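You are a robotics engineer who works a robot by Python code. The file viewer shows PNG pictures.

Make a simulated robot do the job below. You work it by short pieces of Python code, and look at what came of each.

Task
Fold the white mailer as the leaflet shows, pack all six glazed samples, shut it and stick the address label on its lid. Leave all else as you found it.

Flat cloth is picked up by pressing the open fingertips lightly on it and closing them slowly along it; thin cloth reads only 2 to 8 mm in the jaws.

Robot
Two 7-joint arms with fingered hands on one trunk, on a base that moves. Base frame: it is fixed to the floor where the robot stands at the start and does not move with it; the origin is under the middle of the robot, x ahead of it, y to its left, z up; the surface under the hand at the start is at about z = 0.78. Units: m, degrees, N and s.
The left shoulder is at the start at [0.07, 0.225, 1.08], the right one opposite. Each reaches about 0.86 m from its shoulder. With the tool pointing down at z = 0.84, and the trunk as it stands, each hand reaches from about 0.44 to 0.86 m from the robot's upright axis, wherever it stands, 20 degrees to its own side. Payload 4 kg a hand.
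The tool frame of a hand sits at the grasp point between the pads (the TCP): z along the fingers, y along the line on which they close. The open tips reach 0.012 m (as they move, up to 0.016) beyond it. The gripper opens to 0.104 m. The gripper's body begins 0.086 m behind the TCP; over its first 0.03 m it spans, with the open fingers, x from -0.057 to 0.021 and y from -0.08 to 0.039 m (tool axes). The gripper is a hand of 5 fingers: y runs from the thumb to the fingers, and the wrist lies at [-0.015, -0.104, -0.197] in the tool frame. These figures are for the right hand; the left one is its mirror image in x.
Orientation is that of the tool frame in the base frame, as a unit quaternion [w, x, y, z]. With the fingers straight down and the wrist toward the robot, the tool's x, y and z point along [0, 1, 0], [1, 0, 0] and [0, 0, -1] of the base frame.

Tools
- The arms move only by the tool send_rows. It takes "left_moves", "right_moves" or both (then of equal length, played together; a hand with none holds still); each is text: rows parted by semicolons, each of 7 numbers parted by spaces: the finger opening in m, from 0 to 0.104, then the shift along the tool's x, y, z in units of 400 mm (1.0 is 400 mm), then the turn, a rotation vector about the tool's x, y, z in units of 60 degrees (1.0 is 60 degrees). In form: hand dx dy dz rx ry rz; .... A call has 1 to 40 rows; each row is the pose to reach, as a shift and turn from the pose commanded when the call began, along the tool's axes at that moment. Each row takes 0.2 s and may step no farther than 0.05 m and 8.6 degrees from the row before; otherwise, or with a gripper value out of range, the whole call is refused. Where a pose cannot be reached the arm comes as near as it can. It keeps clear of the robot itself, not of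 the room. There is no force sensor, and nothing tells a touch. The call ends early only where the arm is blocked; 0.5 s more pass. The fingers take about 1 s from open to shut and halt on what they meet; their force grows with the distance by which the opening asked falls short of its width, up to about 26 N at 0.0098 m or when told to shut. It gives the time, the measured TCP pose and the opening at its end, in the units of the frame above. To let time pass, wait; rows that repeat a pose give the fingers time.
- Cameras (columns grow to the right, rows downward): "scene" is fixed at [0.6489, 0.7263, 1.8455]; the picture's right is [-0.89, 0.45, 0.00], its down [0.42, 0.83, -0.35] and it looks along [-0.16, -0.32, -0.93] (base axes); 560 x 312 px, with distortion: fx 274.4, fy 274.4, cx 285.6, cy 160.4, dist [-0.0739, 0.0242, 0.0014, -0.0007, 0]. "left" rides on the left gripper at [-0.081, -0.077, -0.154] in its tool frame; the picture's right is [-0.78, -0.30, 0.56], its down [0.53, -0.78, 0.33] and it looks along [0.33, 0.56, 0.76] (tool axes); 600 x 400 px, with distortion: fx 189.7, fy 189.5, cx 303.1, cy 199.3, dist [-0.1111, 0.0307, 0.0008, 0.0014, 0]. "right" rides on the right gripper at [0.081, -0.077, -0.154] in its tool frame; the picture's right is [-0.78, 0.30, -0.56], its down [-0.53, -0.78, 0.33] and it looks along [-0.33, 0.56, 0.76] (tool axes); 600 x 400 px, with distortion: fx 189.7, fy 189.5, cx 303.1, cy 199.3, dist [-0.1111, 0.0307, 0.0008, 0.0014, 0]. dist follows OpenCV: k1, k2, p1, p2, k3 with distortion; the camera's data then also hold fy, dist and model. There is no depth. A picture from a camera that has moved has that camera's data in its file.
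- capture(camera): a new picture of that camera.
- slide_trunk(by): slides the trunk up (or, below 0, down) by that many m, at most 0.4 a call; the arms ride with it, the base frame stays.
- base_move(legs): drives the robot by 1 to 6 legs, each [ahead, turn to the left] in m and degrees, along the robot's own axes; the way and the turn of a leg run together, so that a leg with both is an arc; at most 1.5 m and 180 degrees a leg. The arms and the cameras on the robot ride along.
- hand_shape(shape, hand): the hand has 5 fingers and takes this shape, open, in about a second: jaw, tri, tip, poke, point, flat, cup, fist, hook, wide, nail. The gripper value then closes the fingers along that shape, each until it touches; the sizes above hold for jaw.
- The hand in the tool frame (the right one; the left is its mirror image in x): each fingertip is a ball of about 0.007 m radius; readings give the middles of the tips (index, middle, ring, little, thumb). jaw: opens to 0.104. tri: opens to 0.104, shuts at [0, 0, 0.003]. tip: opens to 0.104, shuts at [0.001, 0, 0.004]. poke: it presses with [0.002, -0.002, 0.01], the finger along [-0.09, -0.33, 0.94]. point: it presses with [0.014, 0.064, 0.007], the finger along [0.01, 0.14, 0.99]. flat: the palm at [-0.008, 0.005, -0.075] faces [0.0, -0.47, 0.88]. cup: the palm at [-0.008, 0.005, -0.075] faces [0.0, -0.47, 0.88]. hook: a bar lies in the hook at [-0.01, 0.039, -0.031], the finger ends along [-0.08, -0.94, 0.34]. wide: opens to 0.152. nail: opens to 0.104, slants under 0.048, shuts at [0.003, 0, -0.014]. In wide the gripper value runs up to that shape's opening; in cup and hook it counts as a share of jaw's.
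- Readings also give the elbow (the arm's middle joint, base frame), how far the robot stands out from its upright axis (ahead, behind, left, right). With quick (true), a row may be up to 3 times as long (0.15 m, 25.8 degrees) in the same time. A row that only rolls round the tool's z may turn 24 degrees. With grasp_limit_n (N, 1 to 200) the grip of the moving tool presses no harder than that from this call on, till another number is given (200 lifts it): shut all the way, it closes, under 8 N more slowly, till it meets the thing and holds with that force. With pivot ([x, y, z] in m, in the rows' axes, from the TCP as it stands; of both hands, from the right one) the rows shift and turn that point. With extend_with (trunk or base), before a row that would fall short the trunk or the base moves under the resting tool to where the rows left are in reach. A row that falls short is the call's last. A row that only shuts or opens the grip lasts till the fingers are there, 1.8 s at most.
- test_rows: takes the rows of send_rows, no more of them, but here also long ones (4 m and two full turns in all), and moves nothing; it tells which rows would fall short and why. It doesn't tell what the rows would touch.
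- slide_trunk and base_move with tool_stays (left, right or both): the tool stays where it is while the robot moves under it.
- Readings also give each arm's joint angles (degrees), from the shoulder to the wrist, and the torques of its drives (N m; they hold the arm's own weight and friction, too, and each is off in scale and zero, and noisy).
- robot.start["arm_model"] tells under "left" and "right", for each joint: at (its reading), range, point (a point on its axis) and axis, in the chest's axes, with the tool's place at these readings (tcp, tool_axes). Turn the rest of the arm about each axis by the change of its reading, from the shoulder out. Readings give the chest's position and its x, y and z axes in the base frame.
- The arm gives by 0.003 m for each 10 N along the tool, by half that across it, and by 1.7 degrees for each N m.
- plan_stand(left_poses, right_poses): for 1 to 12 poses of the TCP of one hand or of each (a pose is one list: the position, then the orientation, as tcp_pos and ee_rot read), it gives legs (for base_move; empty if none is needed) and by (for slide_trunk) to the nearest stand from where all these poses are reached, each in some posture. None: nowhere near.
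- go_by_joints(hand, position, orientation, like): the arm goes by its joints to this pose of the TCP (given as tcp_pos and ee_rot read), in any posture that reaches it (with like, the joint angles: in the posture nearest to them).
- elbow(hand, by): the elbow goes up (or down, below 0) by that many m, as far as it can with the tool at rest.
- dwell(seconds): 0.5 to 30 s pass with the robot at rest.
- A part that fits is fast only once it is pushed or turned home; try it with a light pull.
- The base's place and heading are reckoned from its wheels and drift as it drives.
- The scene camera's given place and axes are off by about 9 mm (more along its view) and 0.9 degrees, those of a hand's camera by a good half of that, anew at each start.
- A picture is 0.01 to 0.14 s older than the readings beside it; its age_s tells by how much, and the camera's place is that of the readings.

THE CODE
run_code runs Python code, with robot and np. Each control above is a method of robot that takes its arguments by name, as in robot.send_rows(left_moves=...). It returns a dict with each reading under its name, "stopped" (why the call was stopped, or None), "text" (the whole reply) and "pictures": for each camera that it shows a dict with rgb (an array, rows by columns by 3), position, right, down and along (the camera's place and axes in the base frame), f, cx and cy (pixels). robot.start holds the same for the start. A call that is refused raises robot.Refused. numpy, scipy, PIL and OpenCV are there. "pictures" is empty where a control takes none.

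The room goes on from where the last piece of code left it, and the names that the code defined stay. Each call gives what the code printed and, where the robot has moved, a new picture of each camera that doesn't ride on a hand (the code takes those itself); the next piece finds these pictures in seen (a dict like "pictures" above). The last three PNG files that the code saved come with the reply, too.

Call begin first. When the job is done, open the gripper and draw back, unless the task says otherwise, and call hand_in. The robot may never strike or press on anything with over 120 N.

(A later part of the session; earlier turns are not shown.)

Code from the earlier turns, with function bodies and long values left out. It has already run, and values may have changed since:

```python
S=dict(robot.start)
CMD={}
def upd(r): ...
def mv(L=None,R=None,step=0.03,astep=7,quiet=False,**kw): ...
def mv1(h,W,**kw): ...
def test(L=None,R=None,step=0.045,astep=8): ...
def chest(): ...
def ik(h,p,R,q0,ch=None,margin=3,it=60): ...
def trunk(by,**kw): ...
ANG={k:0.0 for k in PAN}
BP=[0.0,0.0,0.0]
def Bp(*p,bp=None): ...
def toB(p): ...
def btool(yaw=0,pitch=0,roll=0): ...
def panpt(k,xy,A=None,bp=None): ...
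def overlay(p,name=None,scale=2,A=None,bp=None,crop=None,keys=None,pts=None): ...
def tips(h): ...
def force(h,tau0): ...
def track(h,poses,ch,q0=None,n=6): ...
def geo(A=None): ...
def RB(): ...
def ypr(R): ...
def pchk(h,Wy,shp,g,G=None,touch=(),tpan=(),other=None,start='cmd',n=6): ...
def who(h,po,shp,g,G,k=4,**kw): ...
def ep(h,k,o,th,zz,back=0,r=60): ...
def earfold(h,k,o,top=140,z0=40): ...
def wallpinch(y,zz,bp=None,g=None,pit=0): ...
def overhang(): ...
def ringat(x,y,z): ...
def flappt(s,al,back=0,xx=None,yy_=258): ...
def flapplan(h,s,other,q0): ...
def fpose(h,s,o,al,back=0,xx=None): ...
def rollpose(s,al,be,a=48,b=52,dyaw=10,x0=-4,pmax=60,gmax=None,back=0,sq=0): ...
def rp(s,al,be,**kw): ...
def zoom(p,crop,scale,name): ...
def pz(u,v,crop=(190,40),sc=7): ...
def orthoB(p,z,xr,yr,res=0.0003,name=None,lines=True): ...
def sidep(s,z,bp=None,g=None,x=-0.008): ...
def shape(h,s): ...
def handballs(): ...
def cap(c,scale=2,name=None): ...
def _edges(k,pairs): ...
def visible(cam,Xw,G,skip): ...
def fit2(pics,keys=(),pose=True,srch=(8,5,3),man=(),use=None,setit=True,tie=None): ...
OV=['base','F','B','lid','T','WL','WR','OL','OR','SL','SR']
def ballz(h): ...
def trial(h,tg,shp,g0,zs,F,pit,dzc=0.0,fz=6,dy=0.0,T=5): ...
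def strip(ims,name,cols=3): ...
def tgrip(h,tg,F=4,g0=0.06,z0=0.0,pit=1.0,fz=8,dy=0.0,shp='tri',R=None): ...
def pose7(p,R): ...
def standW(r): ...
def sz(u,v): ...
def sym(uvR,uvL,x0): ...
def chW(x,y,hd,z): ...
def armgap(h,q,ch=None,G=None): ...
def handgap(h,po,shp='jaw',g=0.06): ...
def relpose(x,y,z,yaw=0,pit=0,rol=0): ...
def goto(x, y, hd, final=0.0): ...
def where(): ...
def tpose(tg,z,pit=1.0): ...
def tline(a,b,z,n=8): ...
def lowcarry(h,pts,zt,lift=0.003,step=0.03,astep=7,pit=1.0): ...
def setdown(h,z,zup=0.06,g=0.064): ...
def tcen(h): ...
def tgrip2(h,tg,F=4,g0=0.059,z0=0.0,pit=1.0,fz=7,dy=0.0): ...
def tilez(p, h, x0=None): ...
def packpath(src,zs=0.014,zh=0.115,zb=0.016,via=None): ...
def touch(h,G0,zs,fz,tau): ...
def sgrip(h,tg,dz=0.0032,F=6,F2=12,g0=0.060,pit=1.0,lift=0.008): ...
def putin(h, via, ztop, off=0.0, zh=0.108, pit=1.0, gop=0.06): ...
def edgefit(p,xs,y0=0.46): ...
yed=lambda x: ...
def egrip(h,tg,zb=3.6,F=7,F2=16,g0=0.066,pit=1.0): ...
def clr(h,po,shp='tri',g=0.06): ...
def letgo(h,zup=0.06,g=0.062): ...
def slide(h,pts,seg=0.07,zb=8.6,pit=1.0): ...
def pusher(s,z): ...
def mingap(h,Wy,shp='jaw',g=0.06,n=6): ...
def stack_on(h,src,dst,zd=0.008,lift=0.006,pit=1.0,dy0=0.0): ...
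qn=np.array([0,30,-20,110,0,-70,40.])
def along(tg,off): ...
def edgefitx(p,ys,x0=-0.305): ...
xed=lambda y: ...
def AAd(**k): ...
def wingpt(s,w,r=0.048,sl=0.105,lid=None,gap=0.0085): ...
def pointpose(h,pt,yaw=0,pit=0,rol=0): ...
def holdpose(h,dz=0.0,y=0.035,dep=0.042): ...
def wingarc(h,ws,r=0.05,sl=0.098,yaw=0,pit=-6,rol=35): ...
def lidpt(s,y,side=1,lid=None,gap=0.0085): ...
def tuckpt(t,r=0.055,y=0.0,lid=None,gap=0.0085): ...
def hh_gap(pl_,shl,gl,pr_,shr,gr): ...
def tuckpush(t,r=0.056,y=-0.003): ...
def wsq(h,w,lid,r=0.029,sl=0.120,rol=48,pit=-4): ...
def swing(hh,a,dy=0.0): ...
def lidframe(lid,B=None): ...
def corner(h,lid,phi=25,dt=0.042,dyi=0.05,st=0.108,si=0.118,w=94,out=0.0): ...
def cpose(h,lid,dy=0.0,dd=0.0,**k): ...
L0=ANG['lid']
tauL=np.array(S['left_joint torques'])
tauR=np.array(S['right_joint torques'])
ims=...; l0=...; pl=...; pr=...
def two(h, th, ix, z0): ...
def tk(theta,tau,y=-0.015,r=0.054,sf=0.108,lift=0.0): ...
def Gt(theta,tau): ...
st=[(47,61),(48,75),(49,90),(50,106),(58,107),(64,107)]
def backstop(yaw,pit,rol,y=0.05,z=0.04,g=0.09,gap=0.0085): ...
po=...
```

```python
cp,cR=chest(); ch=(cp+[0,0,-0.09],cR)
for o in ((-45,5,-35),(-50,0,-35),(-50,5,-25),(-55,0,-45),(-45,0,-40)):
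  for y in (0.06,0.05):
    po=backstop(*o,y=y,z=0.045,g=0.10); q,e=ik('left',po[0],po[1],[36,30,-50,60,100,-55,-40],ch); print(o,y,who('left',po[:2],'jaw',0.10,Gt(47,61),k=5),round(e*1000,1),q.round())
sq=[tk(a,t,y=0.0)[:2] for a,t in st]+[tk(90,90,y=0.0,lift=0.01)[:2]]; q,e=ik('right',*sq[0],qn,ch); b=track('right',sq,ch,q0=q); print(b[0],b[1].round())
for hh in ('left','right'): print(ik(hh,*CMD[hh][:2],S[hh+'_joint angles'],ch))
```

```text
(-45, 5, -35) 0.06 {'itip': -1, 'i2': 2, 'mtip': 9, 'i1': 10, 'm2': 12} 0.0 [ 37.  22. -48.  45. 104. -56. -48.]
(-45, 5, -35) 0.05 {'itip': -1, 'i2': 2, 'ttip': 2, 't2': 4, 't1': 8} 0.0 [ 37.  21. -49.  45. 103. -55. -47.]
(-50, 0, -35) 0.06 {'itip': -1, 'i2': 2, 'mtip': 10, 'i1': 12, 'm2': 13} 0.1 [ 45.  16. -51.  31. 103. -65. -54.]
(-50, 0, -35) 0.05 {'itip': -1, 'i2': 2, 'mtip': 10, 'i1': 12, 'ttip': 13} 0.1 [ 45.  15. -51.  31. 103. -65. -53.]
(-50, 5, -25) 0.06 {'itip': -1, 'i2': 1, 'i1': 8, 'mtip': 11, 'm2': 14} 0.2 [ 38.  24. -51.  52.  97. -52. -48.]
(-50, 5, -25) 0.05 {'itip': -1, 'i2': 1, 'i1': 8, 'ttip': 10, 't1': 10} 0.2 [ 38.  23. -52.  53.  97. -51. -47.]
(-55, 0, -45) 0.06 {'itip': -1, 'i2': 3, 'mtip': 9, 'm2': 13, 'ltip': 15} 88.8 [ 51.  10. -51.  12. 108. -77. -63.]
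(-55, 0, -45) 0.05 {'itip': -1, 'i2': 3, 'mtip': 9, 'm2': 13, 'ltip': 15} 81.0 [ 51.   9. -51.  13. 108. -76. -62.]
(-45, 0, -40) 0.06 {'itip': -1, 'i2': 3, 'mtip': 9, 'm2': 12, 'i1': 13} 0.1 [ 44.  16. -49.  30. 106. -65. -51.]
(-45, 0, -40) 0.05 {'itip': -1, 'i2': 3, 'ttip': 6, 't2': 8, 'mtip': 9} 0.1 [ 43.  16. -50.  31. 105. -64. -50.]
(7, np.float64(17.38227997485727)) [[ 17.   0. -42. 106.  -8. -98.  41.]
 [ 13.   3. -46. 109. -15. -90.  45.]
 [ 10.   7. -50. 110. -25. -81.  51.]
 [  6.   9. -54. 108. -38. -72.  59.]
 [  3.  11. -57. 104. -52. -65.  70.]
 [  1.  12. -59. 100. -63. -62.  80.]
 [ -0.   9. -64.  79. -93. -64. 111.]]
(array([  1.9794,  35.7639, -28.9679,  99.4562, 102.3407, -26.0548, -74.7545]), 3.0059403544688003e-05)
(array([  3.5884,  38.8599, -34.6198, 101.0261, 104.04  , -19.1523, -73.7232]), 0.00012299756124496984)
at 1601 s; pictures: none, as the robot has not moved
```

```python
gL,gR=CMD['left'][2],CMD['right'][2]
mv(L=[(CMD['left'][0]+RB()@[0,0.012,0],)],R=[(CMD['right'][0]+RB()@[0,-0.012,0],)],step=0.004,quiet=True)
trunk(-0.08,tool_stays='both'); CMD['left'][2],CMD['right'][2]=gL,gR
pl=cap('left',0); pr=cap('right',0); fit2([pl,pr],keys=('lid','WL','WR','T'),srch=(6,4,3)); TH0=ANG['B']+ANG['lid']-90; print(TH0)
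o,Rl=lidframe(ANG['lid']); nl=-Rl[:,2]
po=tk(TH0,ANG['T'],y=-0.005,lift=0.004); up1=(po[0]-po[1][:,2]*0.06,po[1],po[2]+0.012)
WR_=[(CMD['right'][0]+nl*0.008+RB()@[0,-0.02,0],CMD['right'][1],gR),(CMD['right'][0]+nl*0.05+RB()@[0,-0.06,0.02],CMD['right'][1],gR),(up1[0]+RB()@[0,-0.08,0.01],btool(10,0,10),up1[2]),up1,(po[0],po[1],po[2])]
pchk('right',WR_,'jaw',0.07); print([hh_gap(CMD['left'],'jaw',gL,w,'jaw',0.08) for w in WR_]); r=test(R=WR_)
overlay(pl,'ol.png',3,crop=(200,60,500,360),keys=OV);
```

```text
stopped None chest [-0.3157, 0.6317, 1.3534]
left p [0.1295 0.8415 0.9239] err mm [0. 0. 0.] deg 0.0 gap 0.0582 q [1.2, 34.8, -27.1, 96.2, 106.8, -28.2, -80.5] elb [-0.3114, 1.0474, 1.0764]
right p [0.171  0.6376 0.9231] err mm [0. 0. 0.] deg 0.0 gap 0.0581 q [2.5, 37.6, -32.4, 97.7, 109.9, -21.9, -81.1] elb [-0.1276, 0.2462, 1.0869]
fit2 [-153.9  223.4   -1.7] {'lid': 43.6, 'WL': 90.5, 'WR': 89.0, 'T': 59.2} n 297 med px 0.64
45.77802318606109
gaps ['itip 4', 'itip 20', 'ttip 33', 'itip 51', 'itip 1']
[('itip', 'itip', 150), ('i2', 'itip', 201), ('i2', 'itip', 146), ('i1', 'itip', 74), ('itip', 'itip', 59)]
15 rows: every row is in reach
right fingertips at the last pose, as now bent (base frame): [[0.16, 0.744, 0.944], [0.163, 0.728, 0.943], [0.167, 0.711, 0.947], [0.175, 0.698, 0.959], [0.091, 0.724, 0.958]]
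at 1604 s; pictures: scene, ol.png
```

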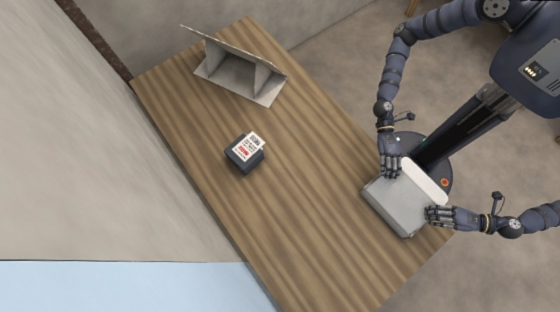

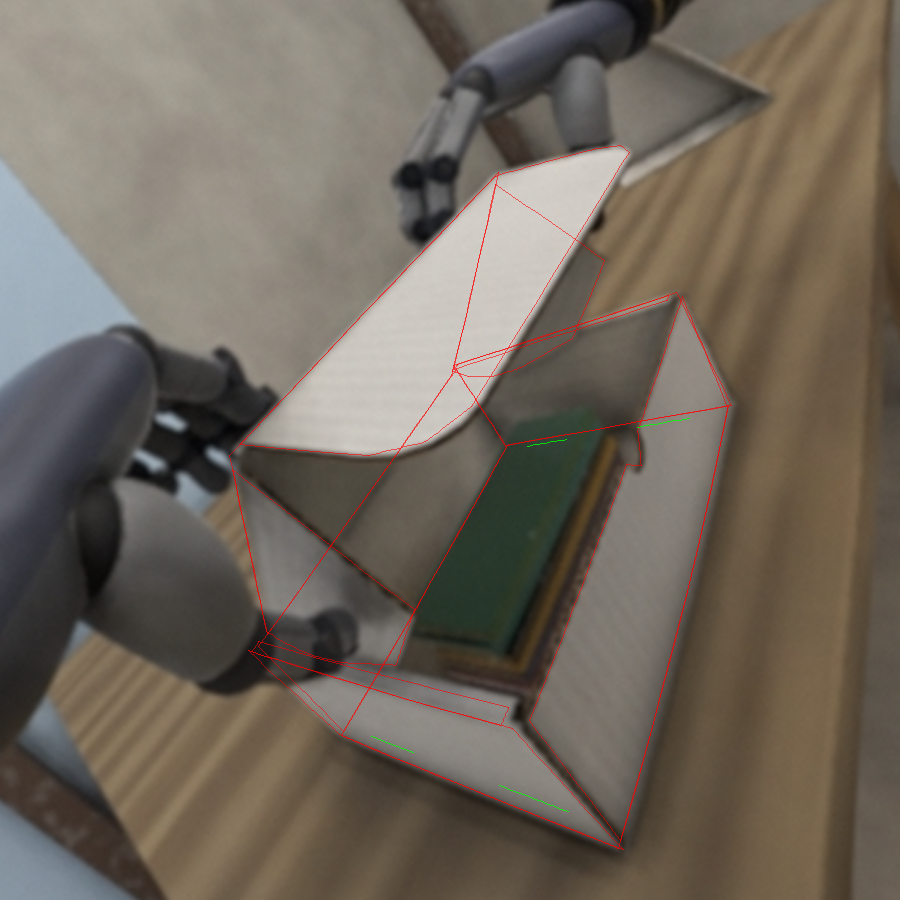

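```python
assert 'every row' in r['text']
mv1('right',WR_[:1],step=0.01,quiet=True); mv1('right',WR_[1:4],quiet=True)
pl=cap('left',0); pr=cap('right',0); fit2([pl,pr],keys=('lid','T'),srch=(6,4,3)); TH0=ANG['B']+ANG['lid']-90
tauR=np.array(S['right_joint torques'])
mv1('right',[tk(TH0,ANG['T'],y=0.0,lift=0.001)],step=0.01,quiet=True); print(tips('right')[[0,1,4]].round(1),force('right',tauR).round(1))
BS=backstop(-50,5,-25,y=0.055,z=0.045,g=0.10)
o,Rl=lidframe(ANG['lid']); nl=-Rl[:,2]; po=CMD['left']
WL_=[(po[0]+nl*0.008+RB()@[0,0.025,0],po[1],gL),(po[0]+nl*0.03+RB()@[0,0.10,0.0],po[1],0.10),(BS[0]+RB()@[-0.02,0.11,0.06],BS[1]),(BS[0]+RB()@[0.012,0.08,0.01],BS[1]),(BS[0]+RB()@[0.012,0.004,0.0],BS[1])]
pchk('left',WL_[:2],'jaw',gL); pchk('left',WL_[2:],'jaw',0.10,start=WL_[1][:2]); r=test(L=WL_+[BS])
cap('right',1.5,'r.png');
```

```text
fit2 [-152.7  223.8   -1.6] {'lid': 43.5, 'T': 60.6} n 183 med px 0.44
[[  0.4   6.3 158.5]
 [  0.7 -10.8 159. ]
 [-89.    0.5 176.2]] [-1.1  0.5  0.5]
gaps ['itip -0', 'itip 10']
gaps ['itip 43', 'itip 13', 'itip 8']
14 rows: every row is in reach
left fingertips at the last pose, as now bent (base frame): [[0.22, 0.828, 0.822], [0.231, 0.84, 0.816], [0.24, 0.853, 0.813], [0.253, 0.867, 0.817], [0.165, 0.876, 0.816]]
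at 1610 s; pictures: scene, r.png
```

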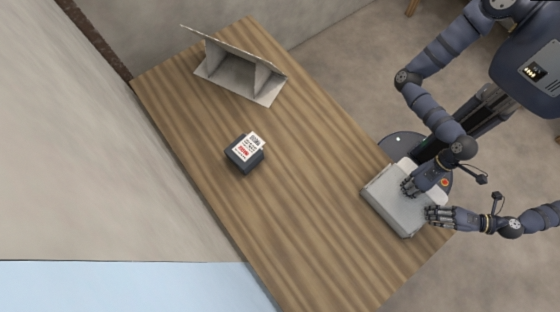

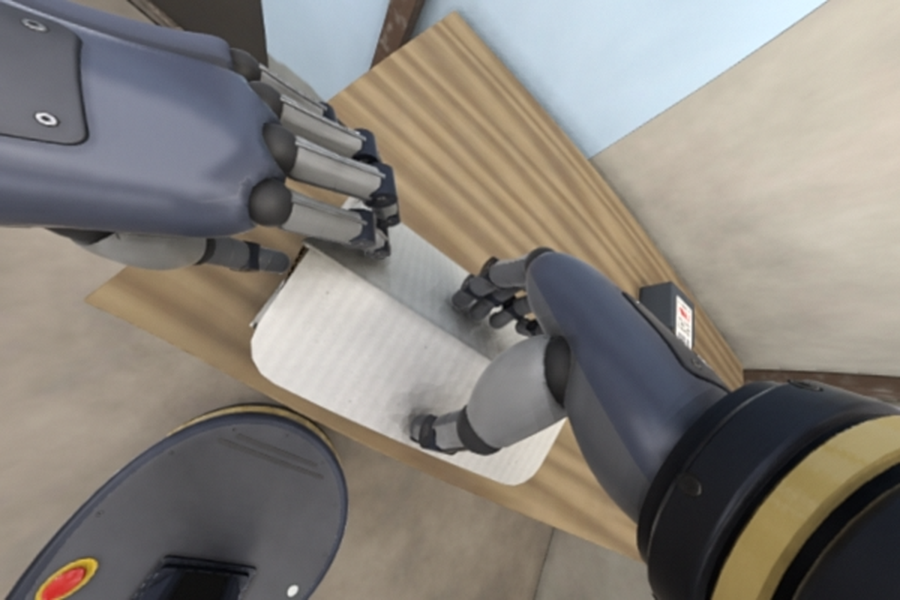

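```python
assert 'every row' in r['text']
mv1('left',WL_[:1],step=0.008,quiet=True); mv1('left',WL_[1:4],quiet=True); mv1('left',WL_[4:],step=0.012,quiet=True)
tauL=np.array(S['left_joint torques'])
mv1('left',[(BS[0]+RB()@[0.002,0,0],BS[1])],step=0.004,quiet=True); print(force('left',tauL).round(1),tips('left')[[0,4]].round(1))
pl=cap('left',0); pr=cap('right',0); fit2([pl,pr],keys=('lid','T','B'),srch=(6,4,3)); overlay(pl,'ol.png',2,keys=OV);
```

```text
[ 0.4 -0.4 -0.6] [[ 83.9  55.   45.5]
 [ 11.8 145.   35.1]]
fit2 [-151.2  225.3   -1.6] {'lid': 42.0, 'T': 60.4, 'B': 92.8} n 89 med px 0.53
at 1617 s; pictures: scene, ol.png
```

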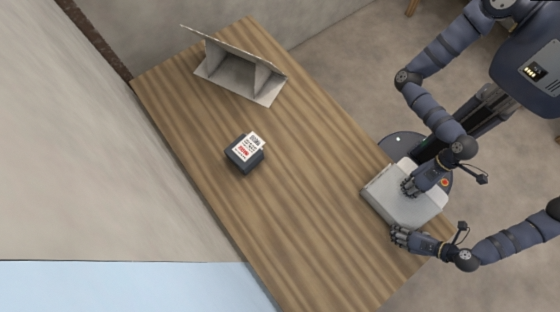

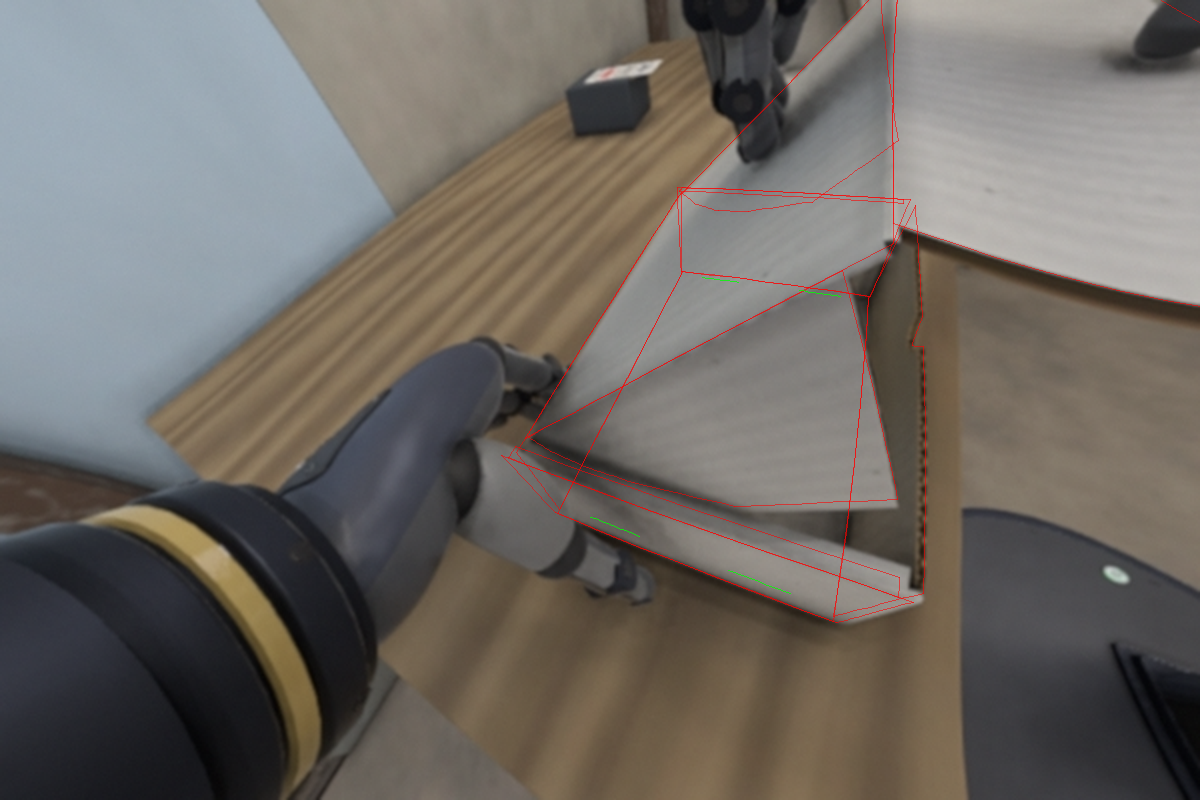

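```python
BP[:]=[-0.1527,0.2238,-1.6]; ANG['B']=92.2
ims=[]
for seq in ([(47,72),(48,83)],[(49,95),(50,107)]):
    mv1('right',[tk(a,t,y=0.0) for a,t in seq],step=0.012,astep=8.4,quiet=True); a,t=seq[-1]; ANG.update(lid=a-2.2,T=t-4)
    pl=cap('left',0); pr=cap('right',0); print((a,t),'FR',force('right',tauR).round(1),'FL',force('left',tauL).round(1),S['right_finger_gap'],tips('right')[[0,4]].round(1).tolist()); fit2([pl,pr],keys=('lid','T'),pose=False,srch=(10,5,3))
overlay(pl,'ol.png',2,keys=OV); overlay(pr,'or.png',1.5,keys=OV);
```

```text
(48, 83) FR [-2.2  0.6  1.7] FL [ 0.1 -0.9 -0.5] 0.0677 [[-0.8, 7.9, 155.3], [-81.4, 1.9, 148.9]]
fit2 [-152.7  223.8   -1.6] {'lid': 45.9, 'T': 82.9} n 138 med px 1.27
(50, 107) FR [-1.6  2.1 -0.7] FL [ 0.1 -0.5 -0.4] 0.0575 [[-6.0, 7.9, 153.1], [-72.0, 1.5, 128.4]]
fit2 [-152.7  223.8   -1.6] {'lid': 48.5, 'T': 104.2} n 139 med px 1.16
at 1619 s; pictures: scene, ol.png, or.png
```

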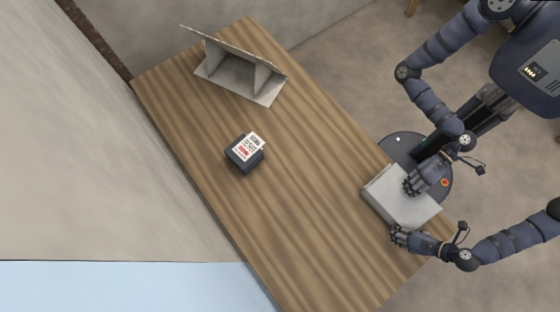

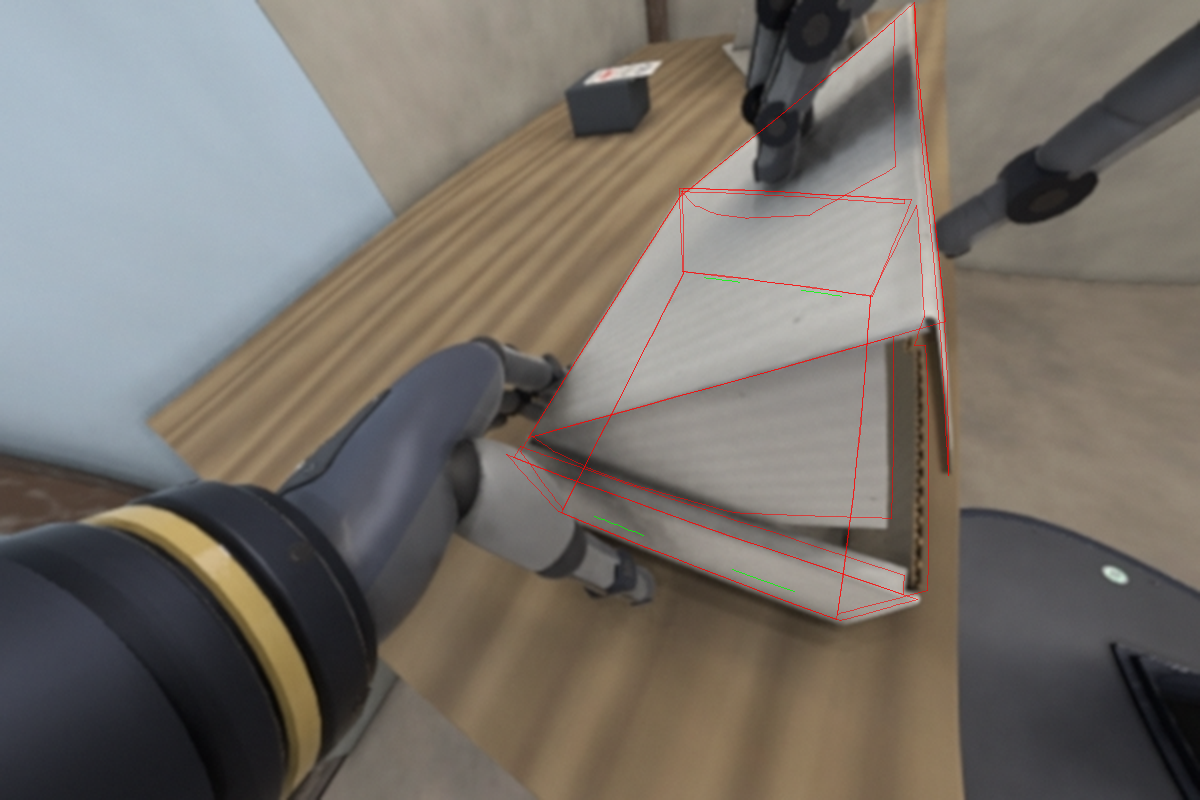

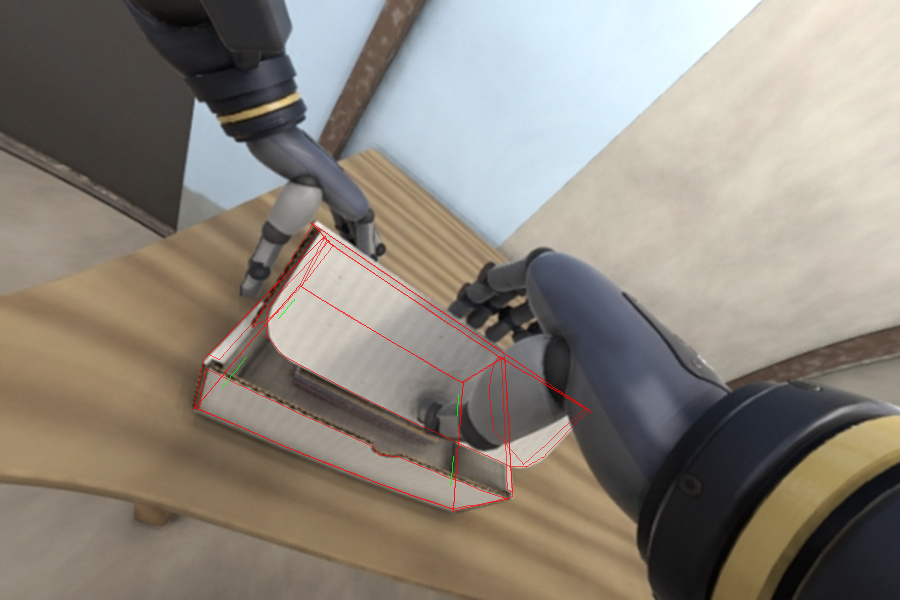

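```python
g0=CMD['right'][2]
mv1('right',[(*tk(a,107.5,y=0.0)[:2],g0) for a in (54,57,60)],step=0.008,quiet=True); ANG.update(lid=58,T=104.5)
pl=cap('left',0); pr=cap('right',0); print('FR',force('right',tauR).round(1),'FL',force('left',tauL).round(1),S['right_finger_gap'],tips('right')[[0,4]].round(1).tolist()); fit2([pl,pr],keys=('lid','T','F'),pose=False,srch=(6,4,3))
zoom(pl,(360,40,540,330),3.4,'zl.png'); overlay(pl,'ol.png',3.4,crop=(360,40,540,330),keys=OV); zoom(pr,(110,140,380,370),4,'zr.png');
print(toB(tuckpt(ANG['T'],0.069,0,gap=0.0015))*1000,toB(panpt('F',[[-152,60,1.5]])[0])*1000)
```

```text
FR [ 2.8  3.6 -2.5] FL [ 0.3 -0.9 -0.7] 0.055 [[-16.9, 7.2, 138.0], [-78.0, 1.3, 100.7]]
fit2 [-152.7  223.8   -1.6] {'lid': 58.4, 'T': 103.4, 'F': 86.4} n 132 med px 0.98
[-77.5735  -0.      84.9021] [-79.7583  60.      77.1446]
at 1620 s; pictures: scene, zl.png, ol.png, zr.png
```

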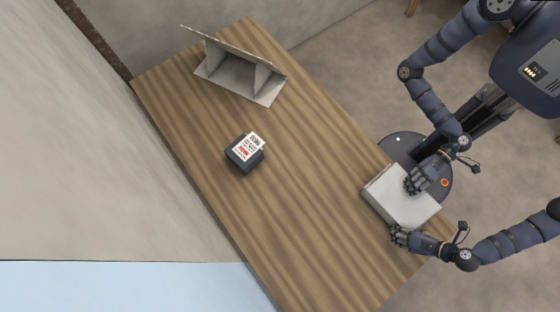

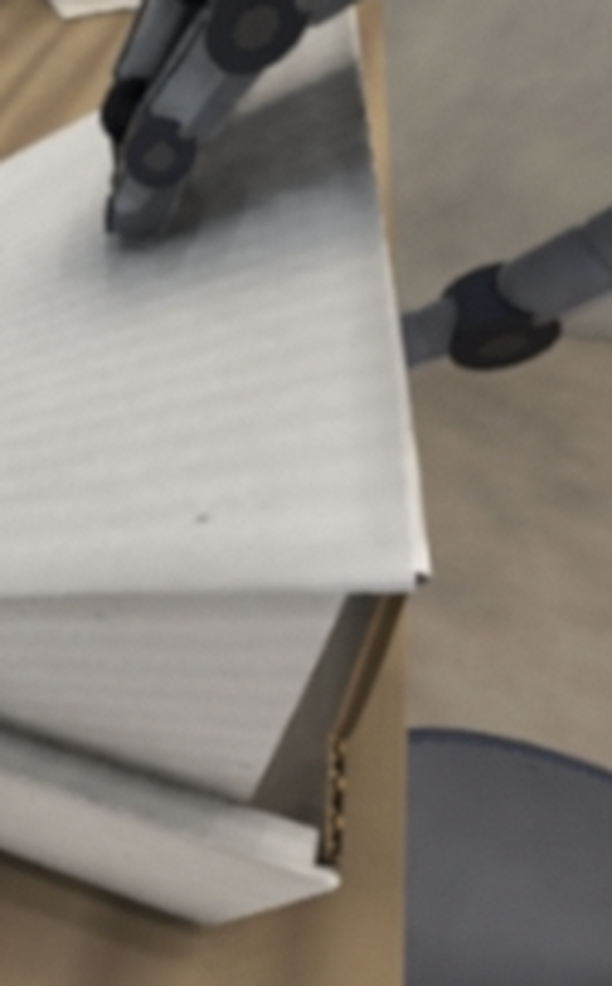

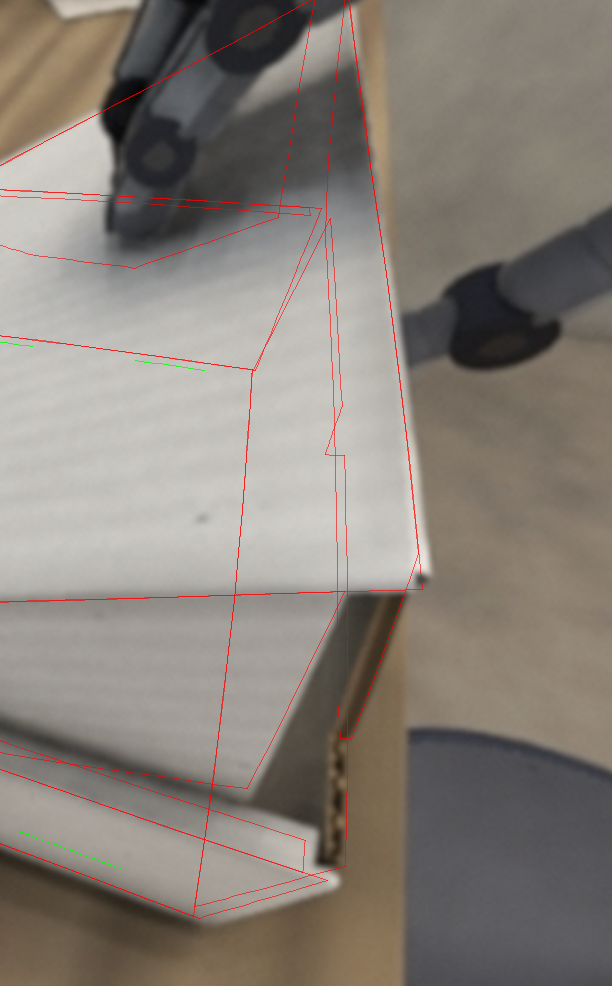

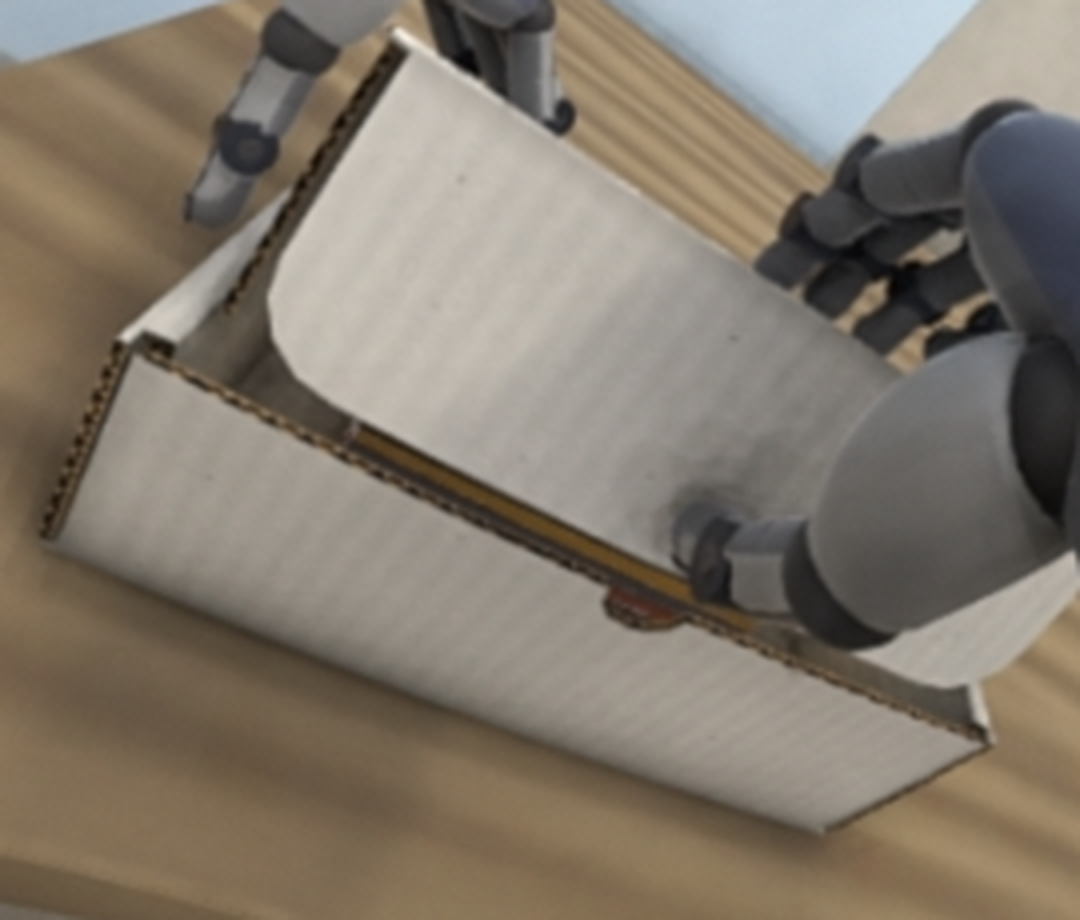

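```python
mv1('right',[tk(60.5,113.5,y=0.0)],step=0.008,quiet=True); ANG.update(T=108)
pl=cap('left',0); pr=cap('right',0); print('FR',force('right',tauR).round(1),'FL',force('left',tauL).round(1),S['right_finger_gap'],tips('right')[[0,4]].round(1).tolist()); fit2([pl,pr],keys=('lid','T'),pose=False,srch=(6,4,3))
zoom(pl,(400,180,520,320),7,'zl.png'); zoom(pr,(110,140,380,370),4,'zr.png');
print(toB(tuckpt(ANG['T'],0.069,0,gap=0.0015))*1000)
```

```text
FR [ 4.7  3.  -2.9] FL [-0.  -0.8 -0.7] 0.0506 [[-18.3, 6.9, 136.9], [-71.9, 0.9, 99.6]]
fit2 [-152.7  223.8   -1.6] {'lid': 57.5, 'T': 107.6} n 135 med px 0.80
[-72.5767  -0.      85.7398]
at 1621 s; pictures: scene, zl.png, zr.png
```

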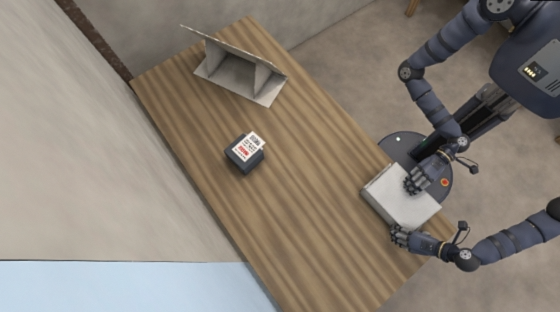

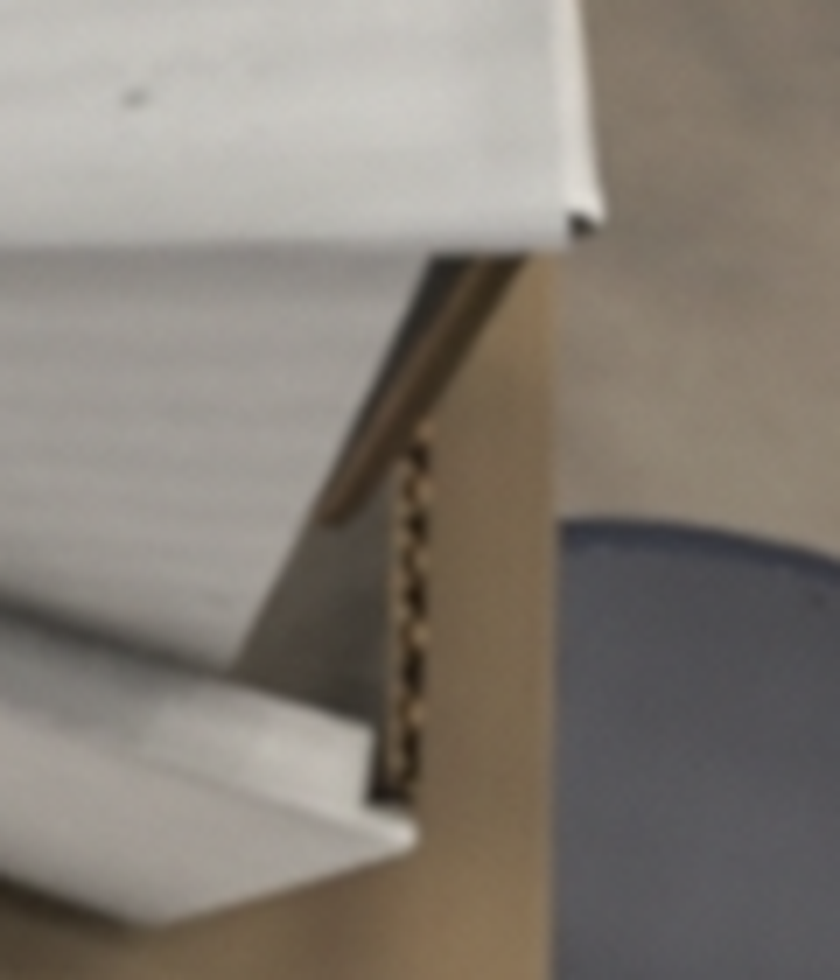

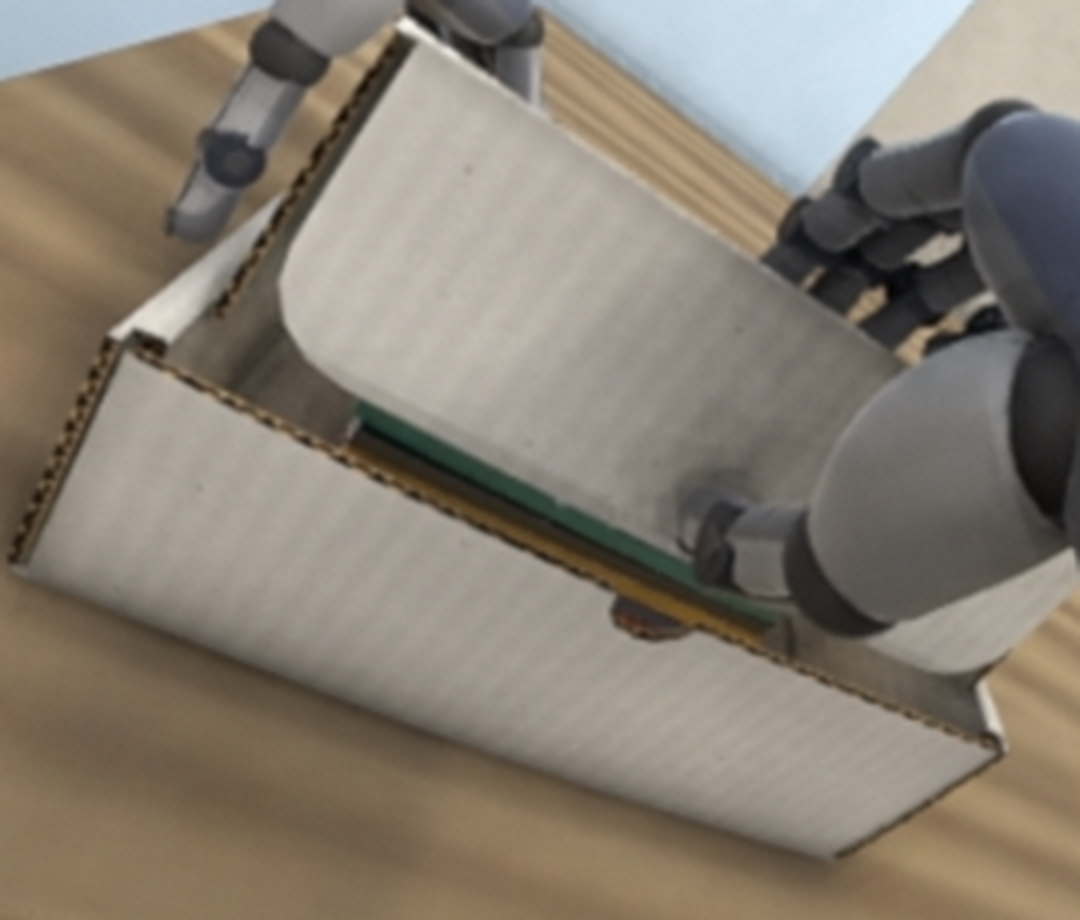

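```python
g0=CMD['right'][2]
mv1('right',[(*tk(a,113.5,y=0.0)[:2],g0) for a in (62.5,64.5,67)],step=0.008,quiet=True); ANG.update(lid=64)
pl=cap('left',0); pr=cap('right',0); print('FR',force('right',tauR).round(1),'FL',force('left',tauL).round(1),S['right_finger_gap'],tips('right')[[0,4]].round(1).tolist()); fit2([pl,pr],keys=('lid','T'),pose=False,srch=(6,4,3))
zoom(pl,(400,180,520,320),7,'zl.png'); zoom(pr,(110,140,380,370),4,'zr.png');
print(toB(tuckpt(ANG['T'],0.069,0,gap=0.0015))*1000)
```

```text
FR [ 7.3  3.7 -4.1] FL [ 0.3 -1.  -0.5] 0.0522 [[-25.1, 7.9, 127.9], [-76.2, 1.4, 82.4]]
fit2 [-152.7  223.8   -1.6] {'lid': 66.2, 'T': 120.2} n 108 med px 0.72
[-57.0193  -0.      63.8754]
at 1622 s; pictures: scene, zl.png, zr.png
```

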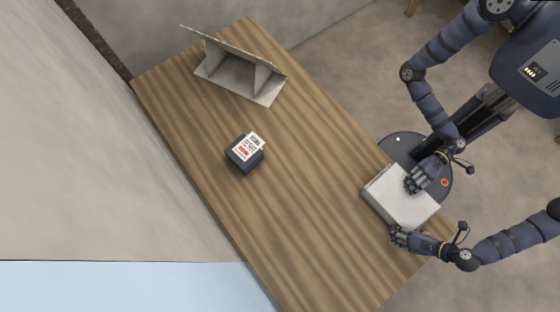

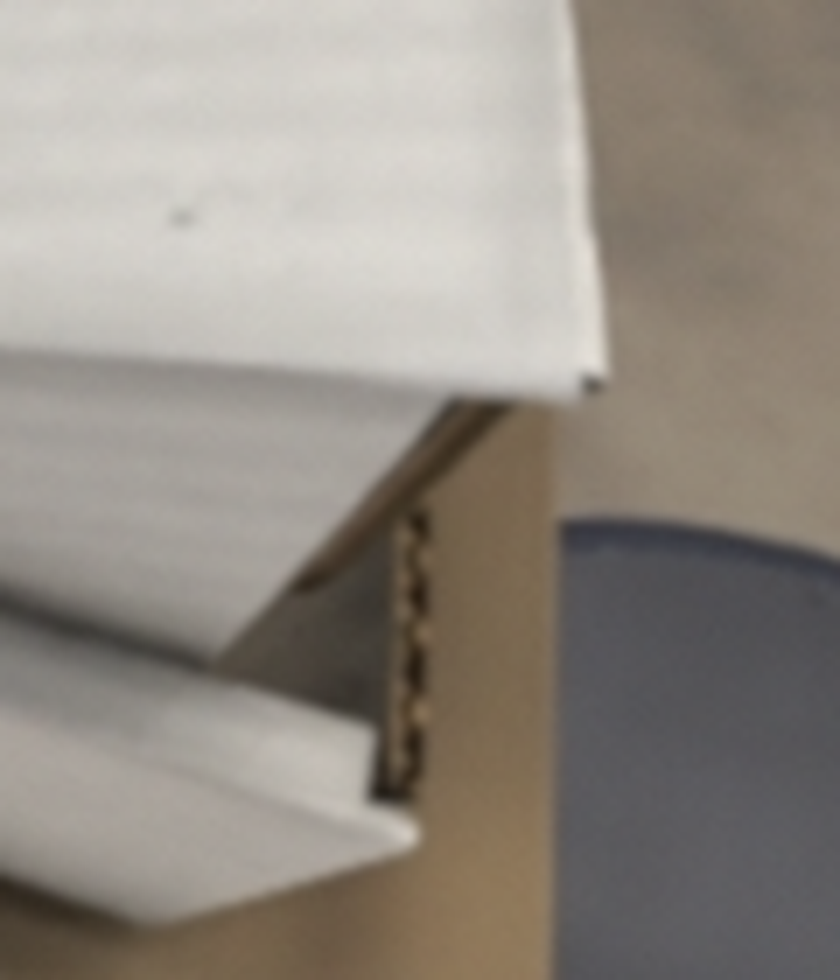

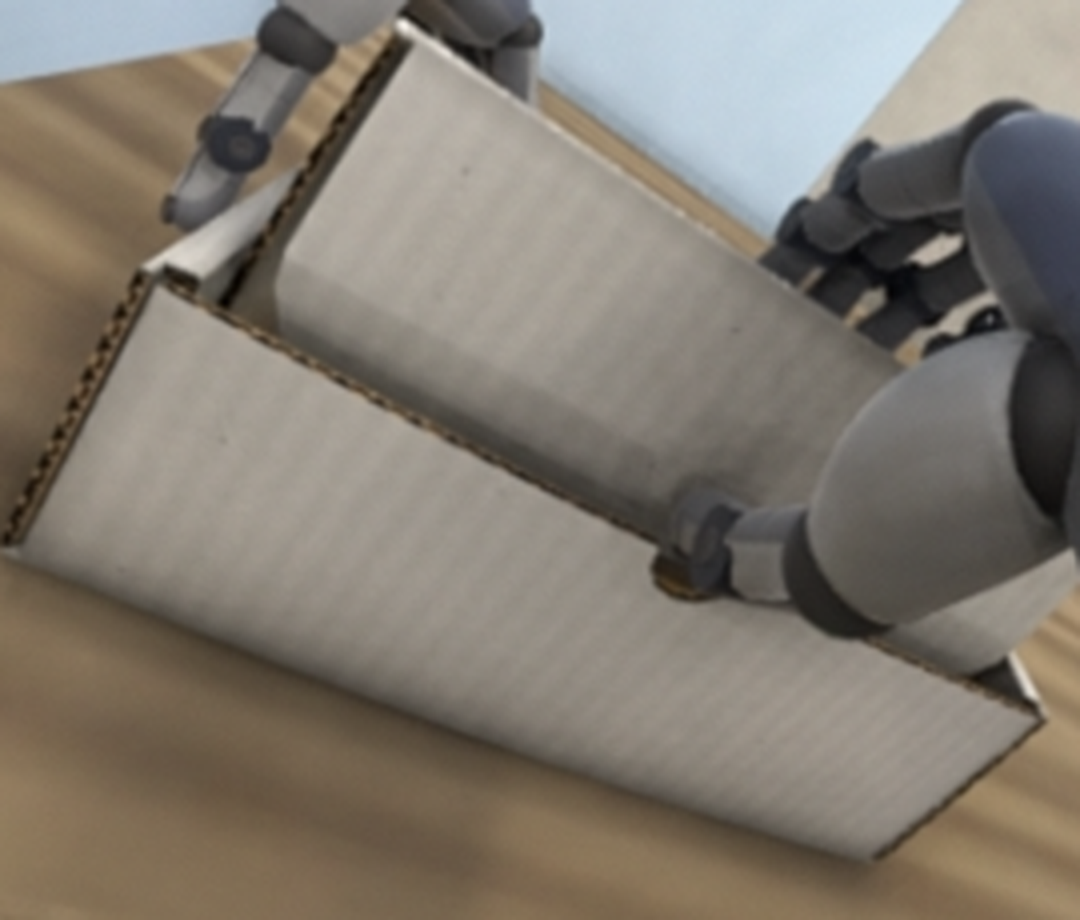

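```python
ANG.update(T=105,lid=64.5)
def lidpush(theta,pit,g=0.07,sf=0.108,y=0.0):
    R=btool(0,pit); return (lidpt(sf,y,-1,lid=theta+90-ANG['B'])-R@np.array([0.0,g/2+0.008,0.004]),R,g)
print(ypr(CMD['right'][1]))
mv1('right',[lidpush(67.5,36,0.06),lidpush(68,28,0.066),lidpush(69,20,0.072),lidpush(71,12,0.072)],step=0.02,astep=8.4,quiet=True)
pl=cap('left',0); pr=cap('right',0); print('FR',force('right',tauR).round(1),tips('right')[[0,4]].round(1).tolist()); ims=[zoom(pr,(110,140,380,370),2.2,None)]
tauR=np.array(S['right_joint torques'])
for a,pit in ((77,8),(83,5),(87,4),(89,4),(91,4)):
    mv1('right',[lidpush(a,pit,0.072,sf=0.115)],step=0.008,quiet=True); f=force('right',tauR); print(a,'FR',f.round(1),tips('right')[[0,1]].round(1).tolist())
    if a in (77,87): ims.append(zoom(cap('right',0),(110,140,380,370),2.2,None))
    if np.linalg.norm(f)>16: break
pl=cap('left',2,'l.png'); pr=cap('right',2,'r.png'); strip(ims,'st.png');
```

```text
[-0.    42.287  0.   ]
FR [2.1 1.4 0.1] [[-26.1, 4.9, 120.8], [-114.4, -1.7, 103.0]]
77 FR [ 1.8 -0.5  1.9] [[-37.1, 5.3, 111.5], [-34.4, -10.9, 112.2]]
83 FR [ 1.3 -0.2  0.3] [[-39.4, 6.5, 99.0], [-40.1, -9.6, 99.8]]
87 FR [-0.2 -0.4  1.4] [[-41.7, 4.5, 92.0], [-42.5, -10.3, 92.5]]
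89 FR [-1.6 -0.7  1. ] [[-41.3, 6.1, 87.7], [-42.0, -10.7, 87.2]]
91 FR [-1.7 -0.1  0.8] [[-41.1, 5.1, 83.7], [-39.8, -11.4, 84.9]]
at 1627 s; pictures: scene, l.png, r.png, st.png
```

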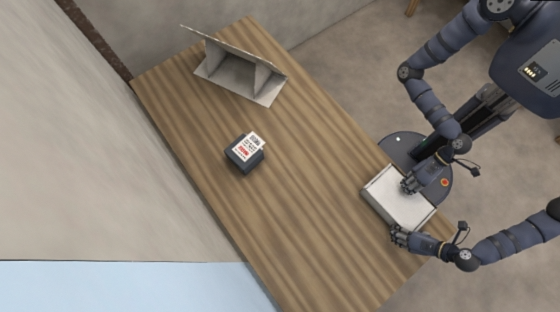

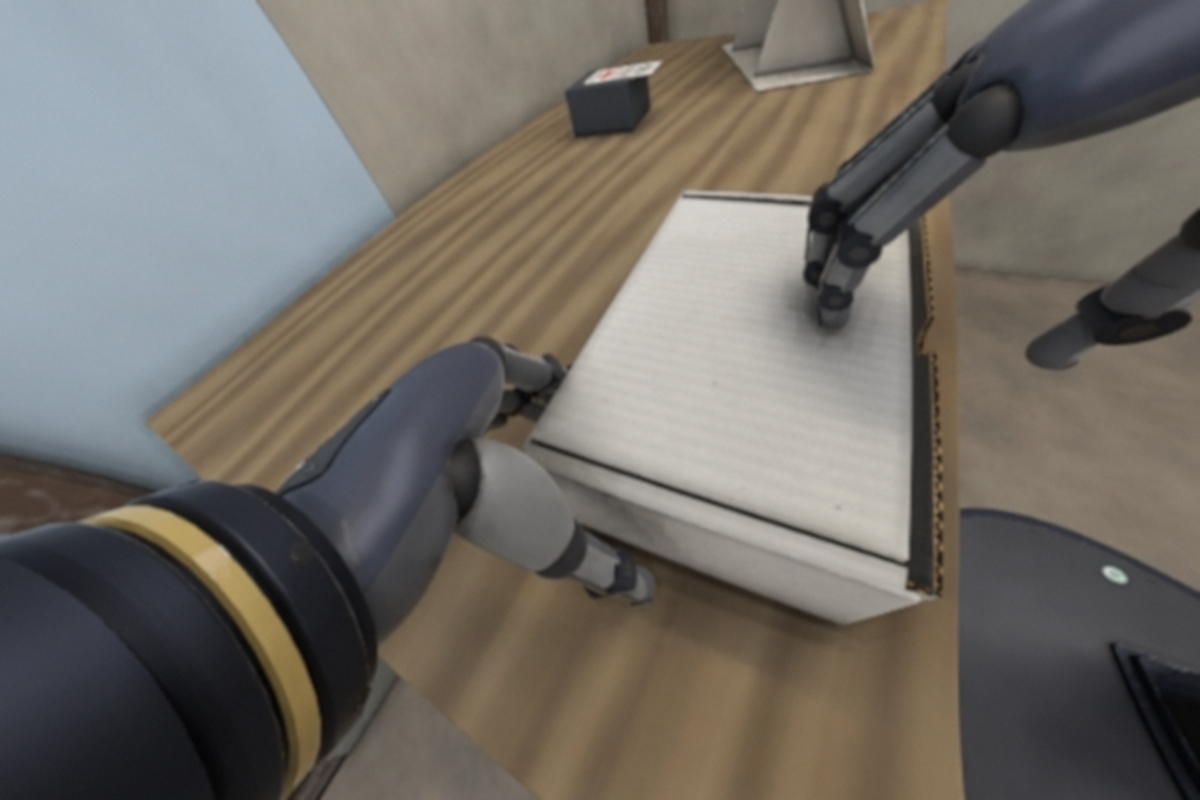

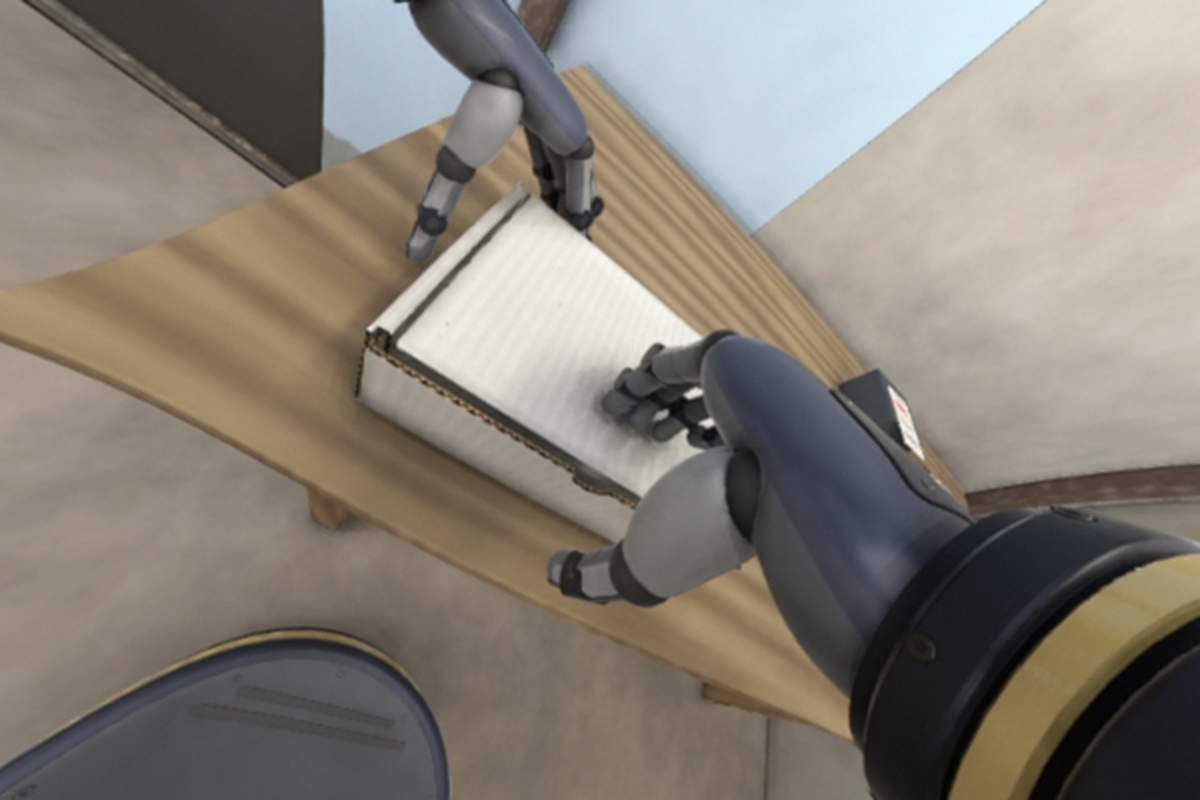

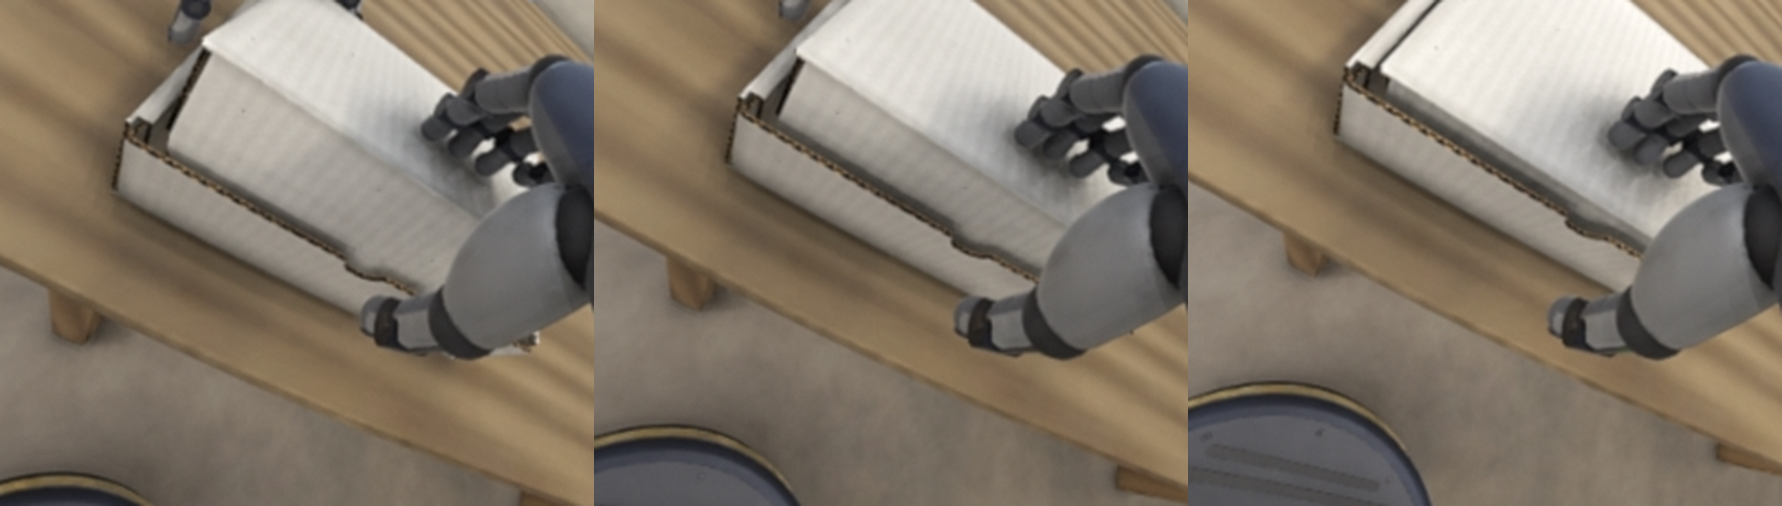

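```python
for a in (92,93):
    mv1('right',[lidpush(a,4,0.072,sf=0.115)],step=0.008,quiet=True); f=force('right',tauR); print(a,'FR',f.round(1),tips('right')[[0,1]].round(1).tolist())
    if f[2]>6: break
upd(robot.dwell(seconds=1.0)); ims=[zoom(cap('left',0),(380,200,500,330),4,None)]
mv1('right',[lidpush(86,4,0.072,sf=0.115)],step=0.003,quiet=True); ims.append(zoom(cap('left',0),(380,200,500,330),4,None))
mv1('right',[lidpush(76,4,0.072,sf=0.115)],step=0.005,quiet=True); ims.append(zoom(cap('left',0),(380,200,500,330),4,None))
for k in range(3):
    upd(robot.dwell(seconds=3)); ims.append(zoom(cap('left',0),(380,200,500,330),4,None))
strip(ims,'st.png'); cap('right',2,'r.png');
```

```text
92 FR [-0.7 -1.1  1.6] [[-42.4, 6.5, 82.0], [-40.4, -9.7, 82.8]]
93 FR [-0.  -1.2  3.7] [[-42.1, 6.5, 82.0], [-41.2, -9.8, 82.7]]
at 1641 s; pictures: scene, st.png, r.png
```

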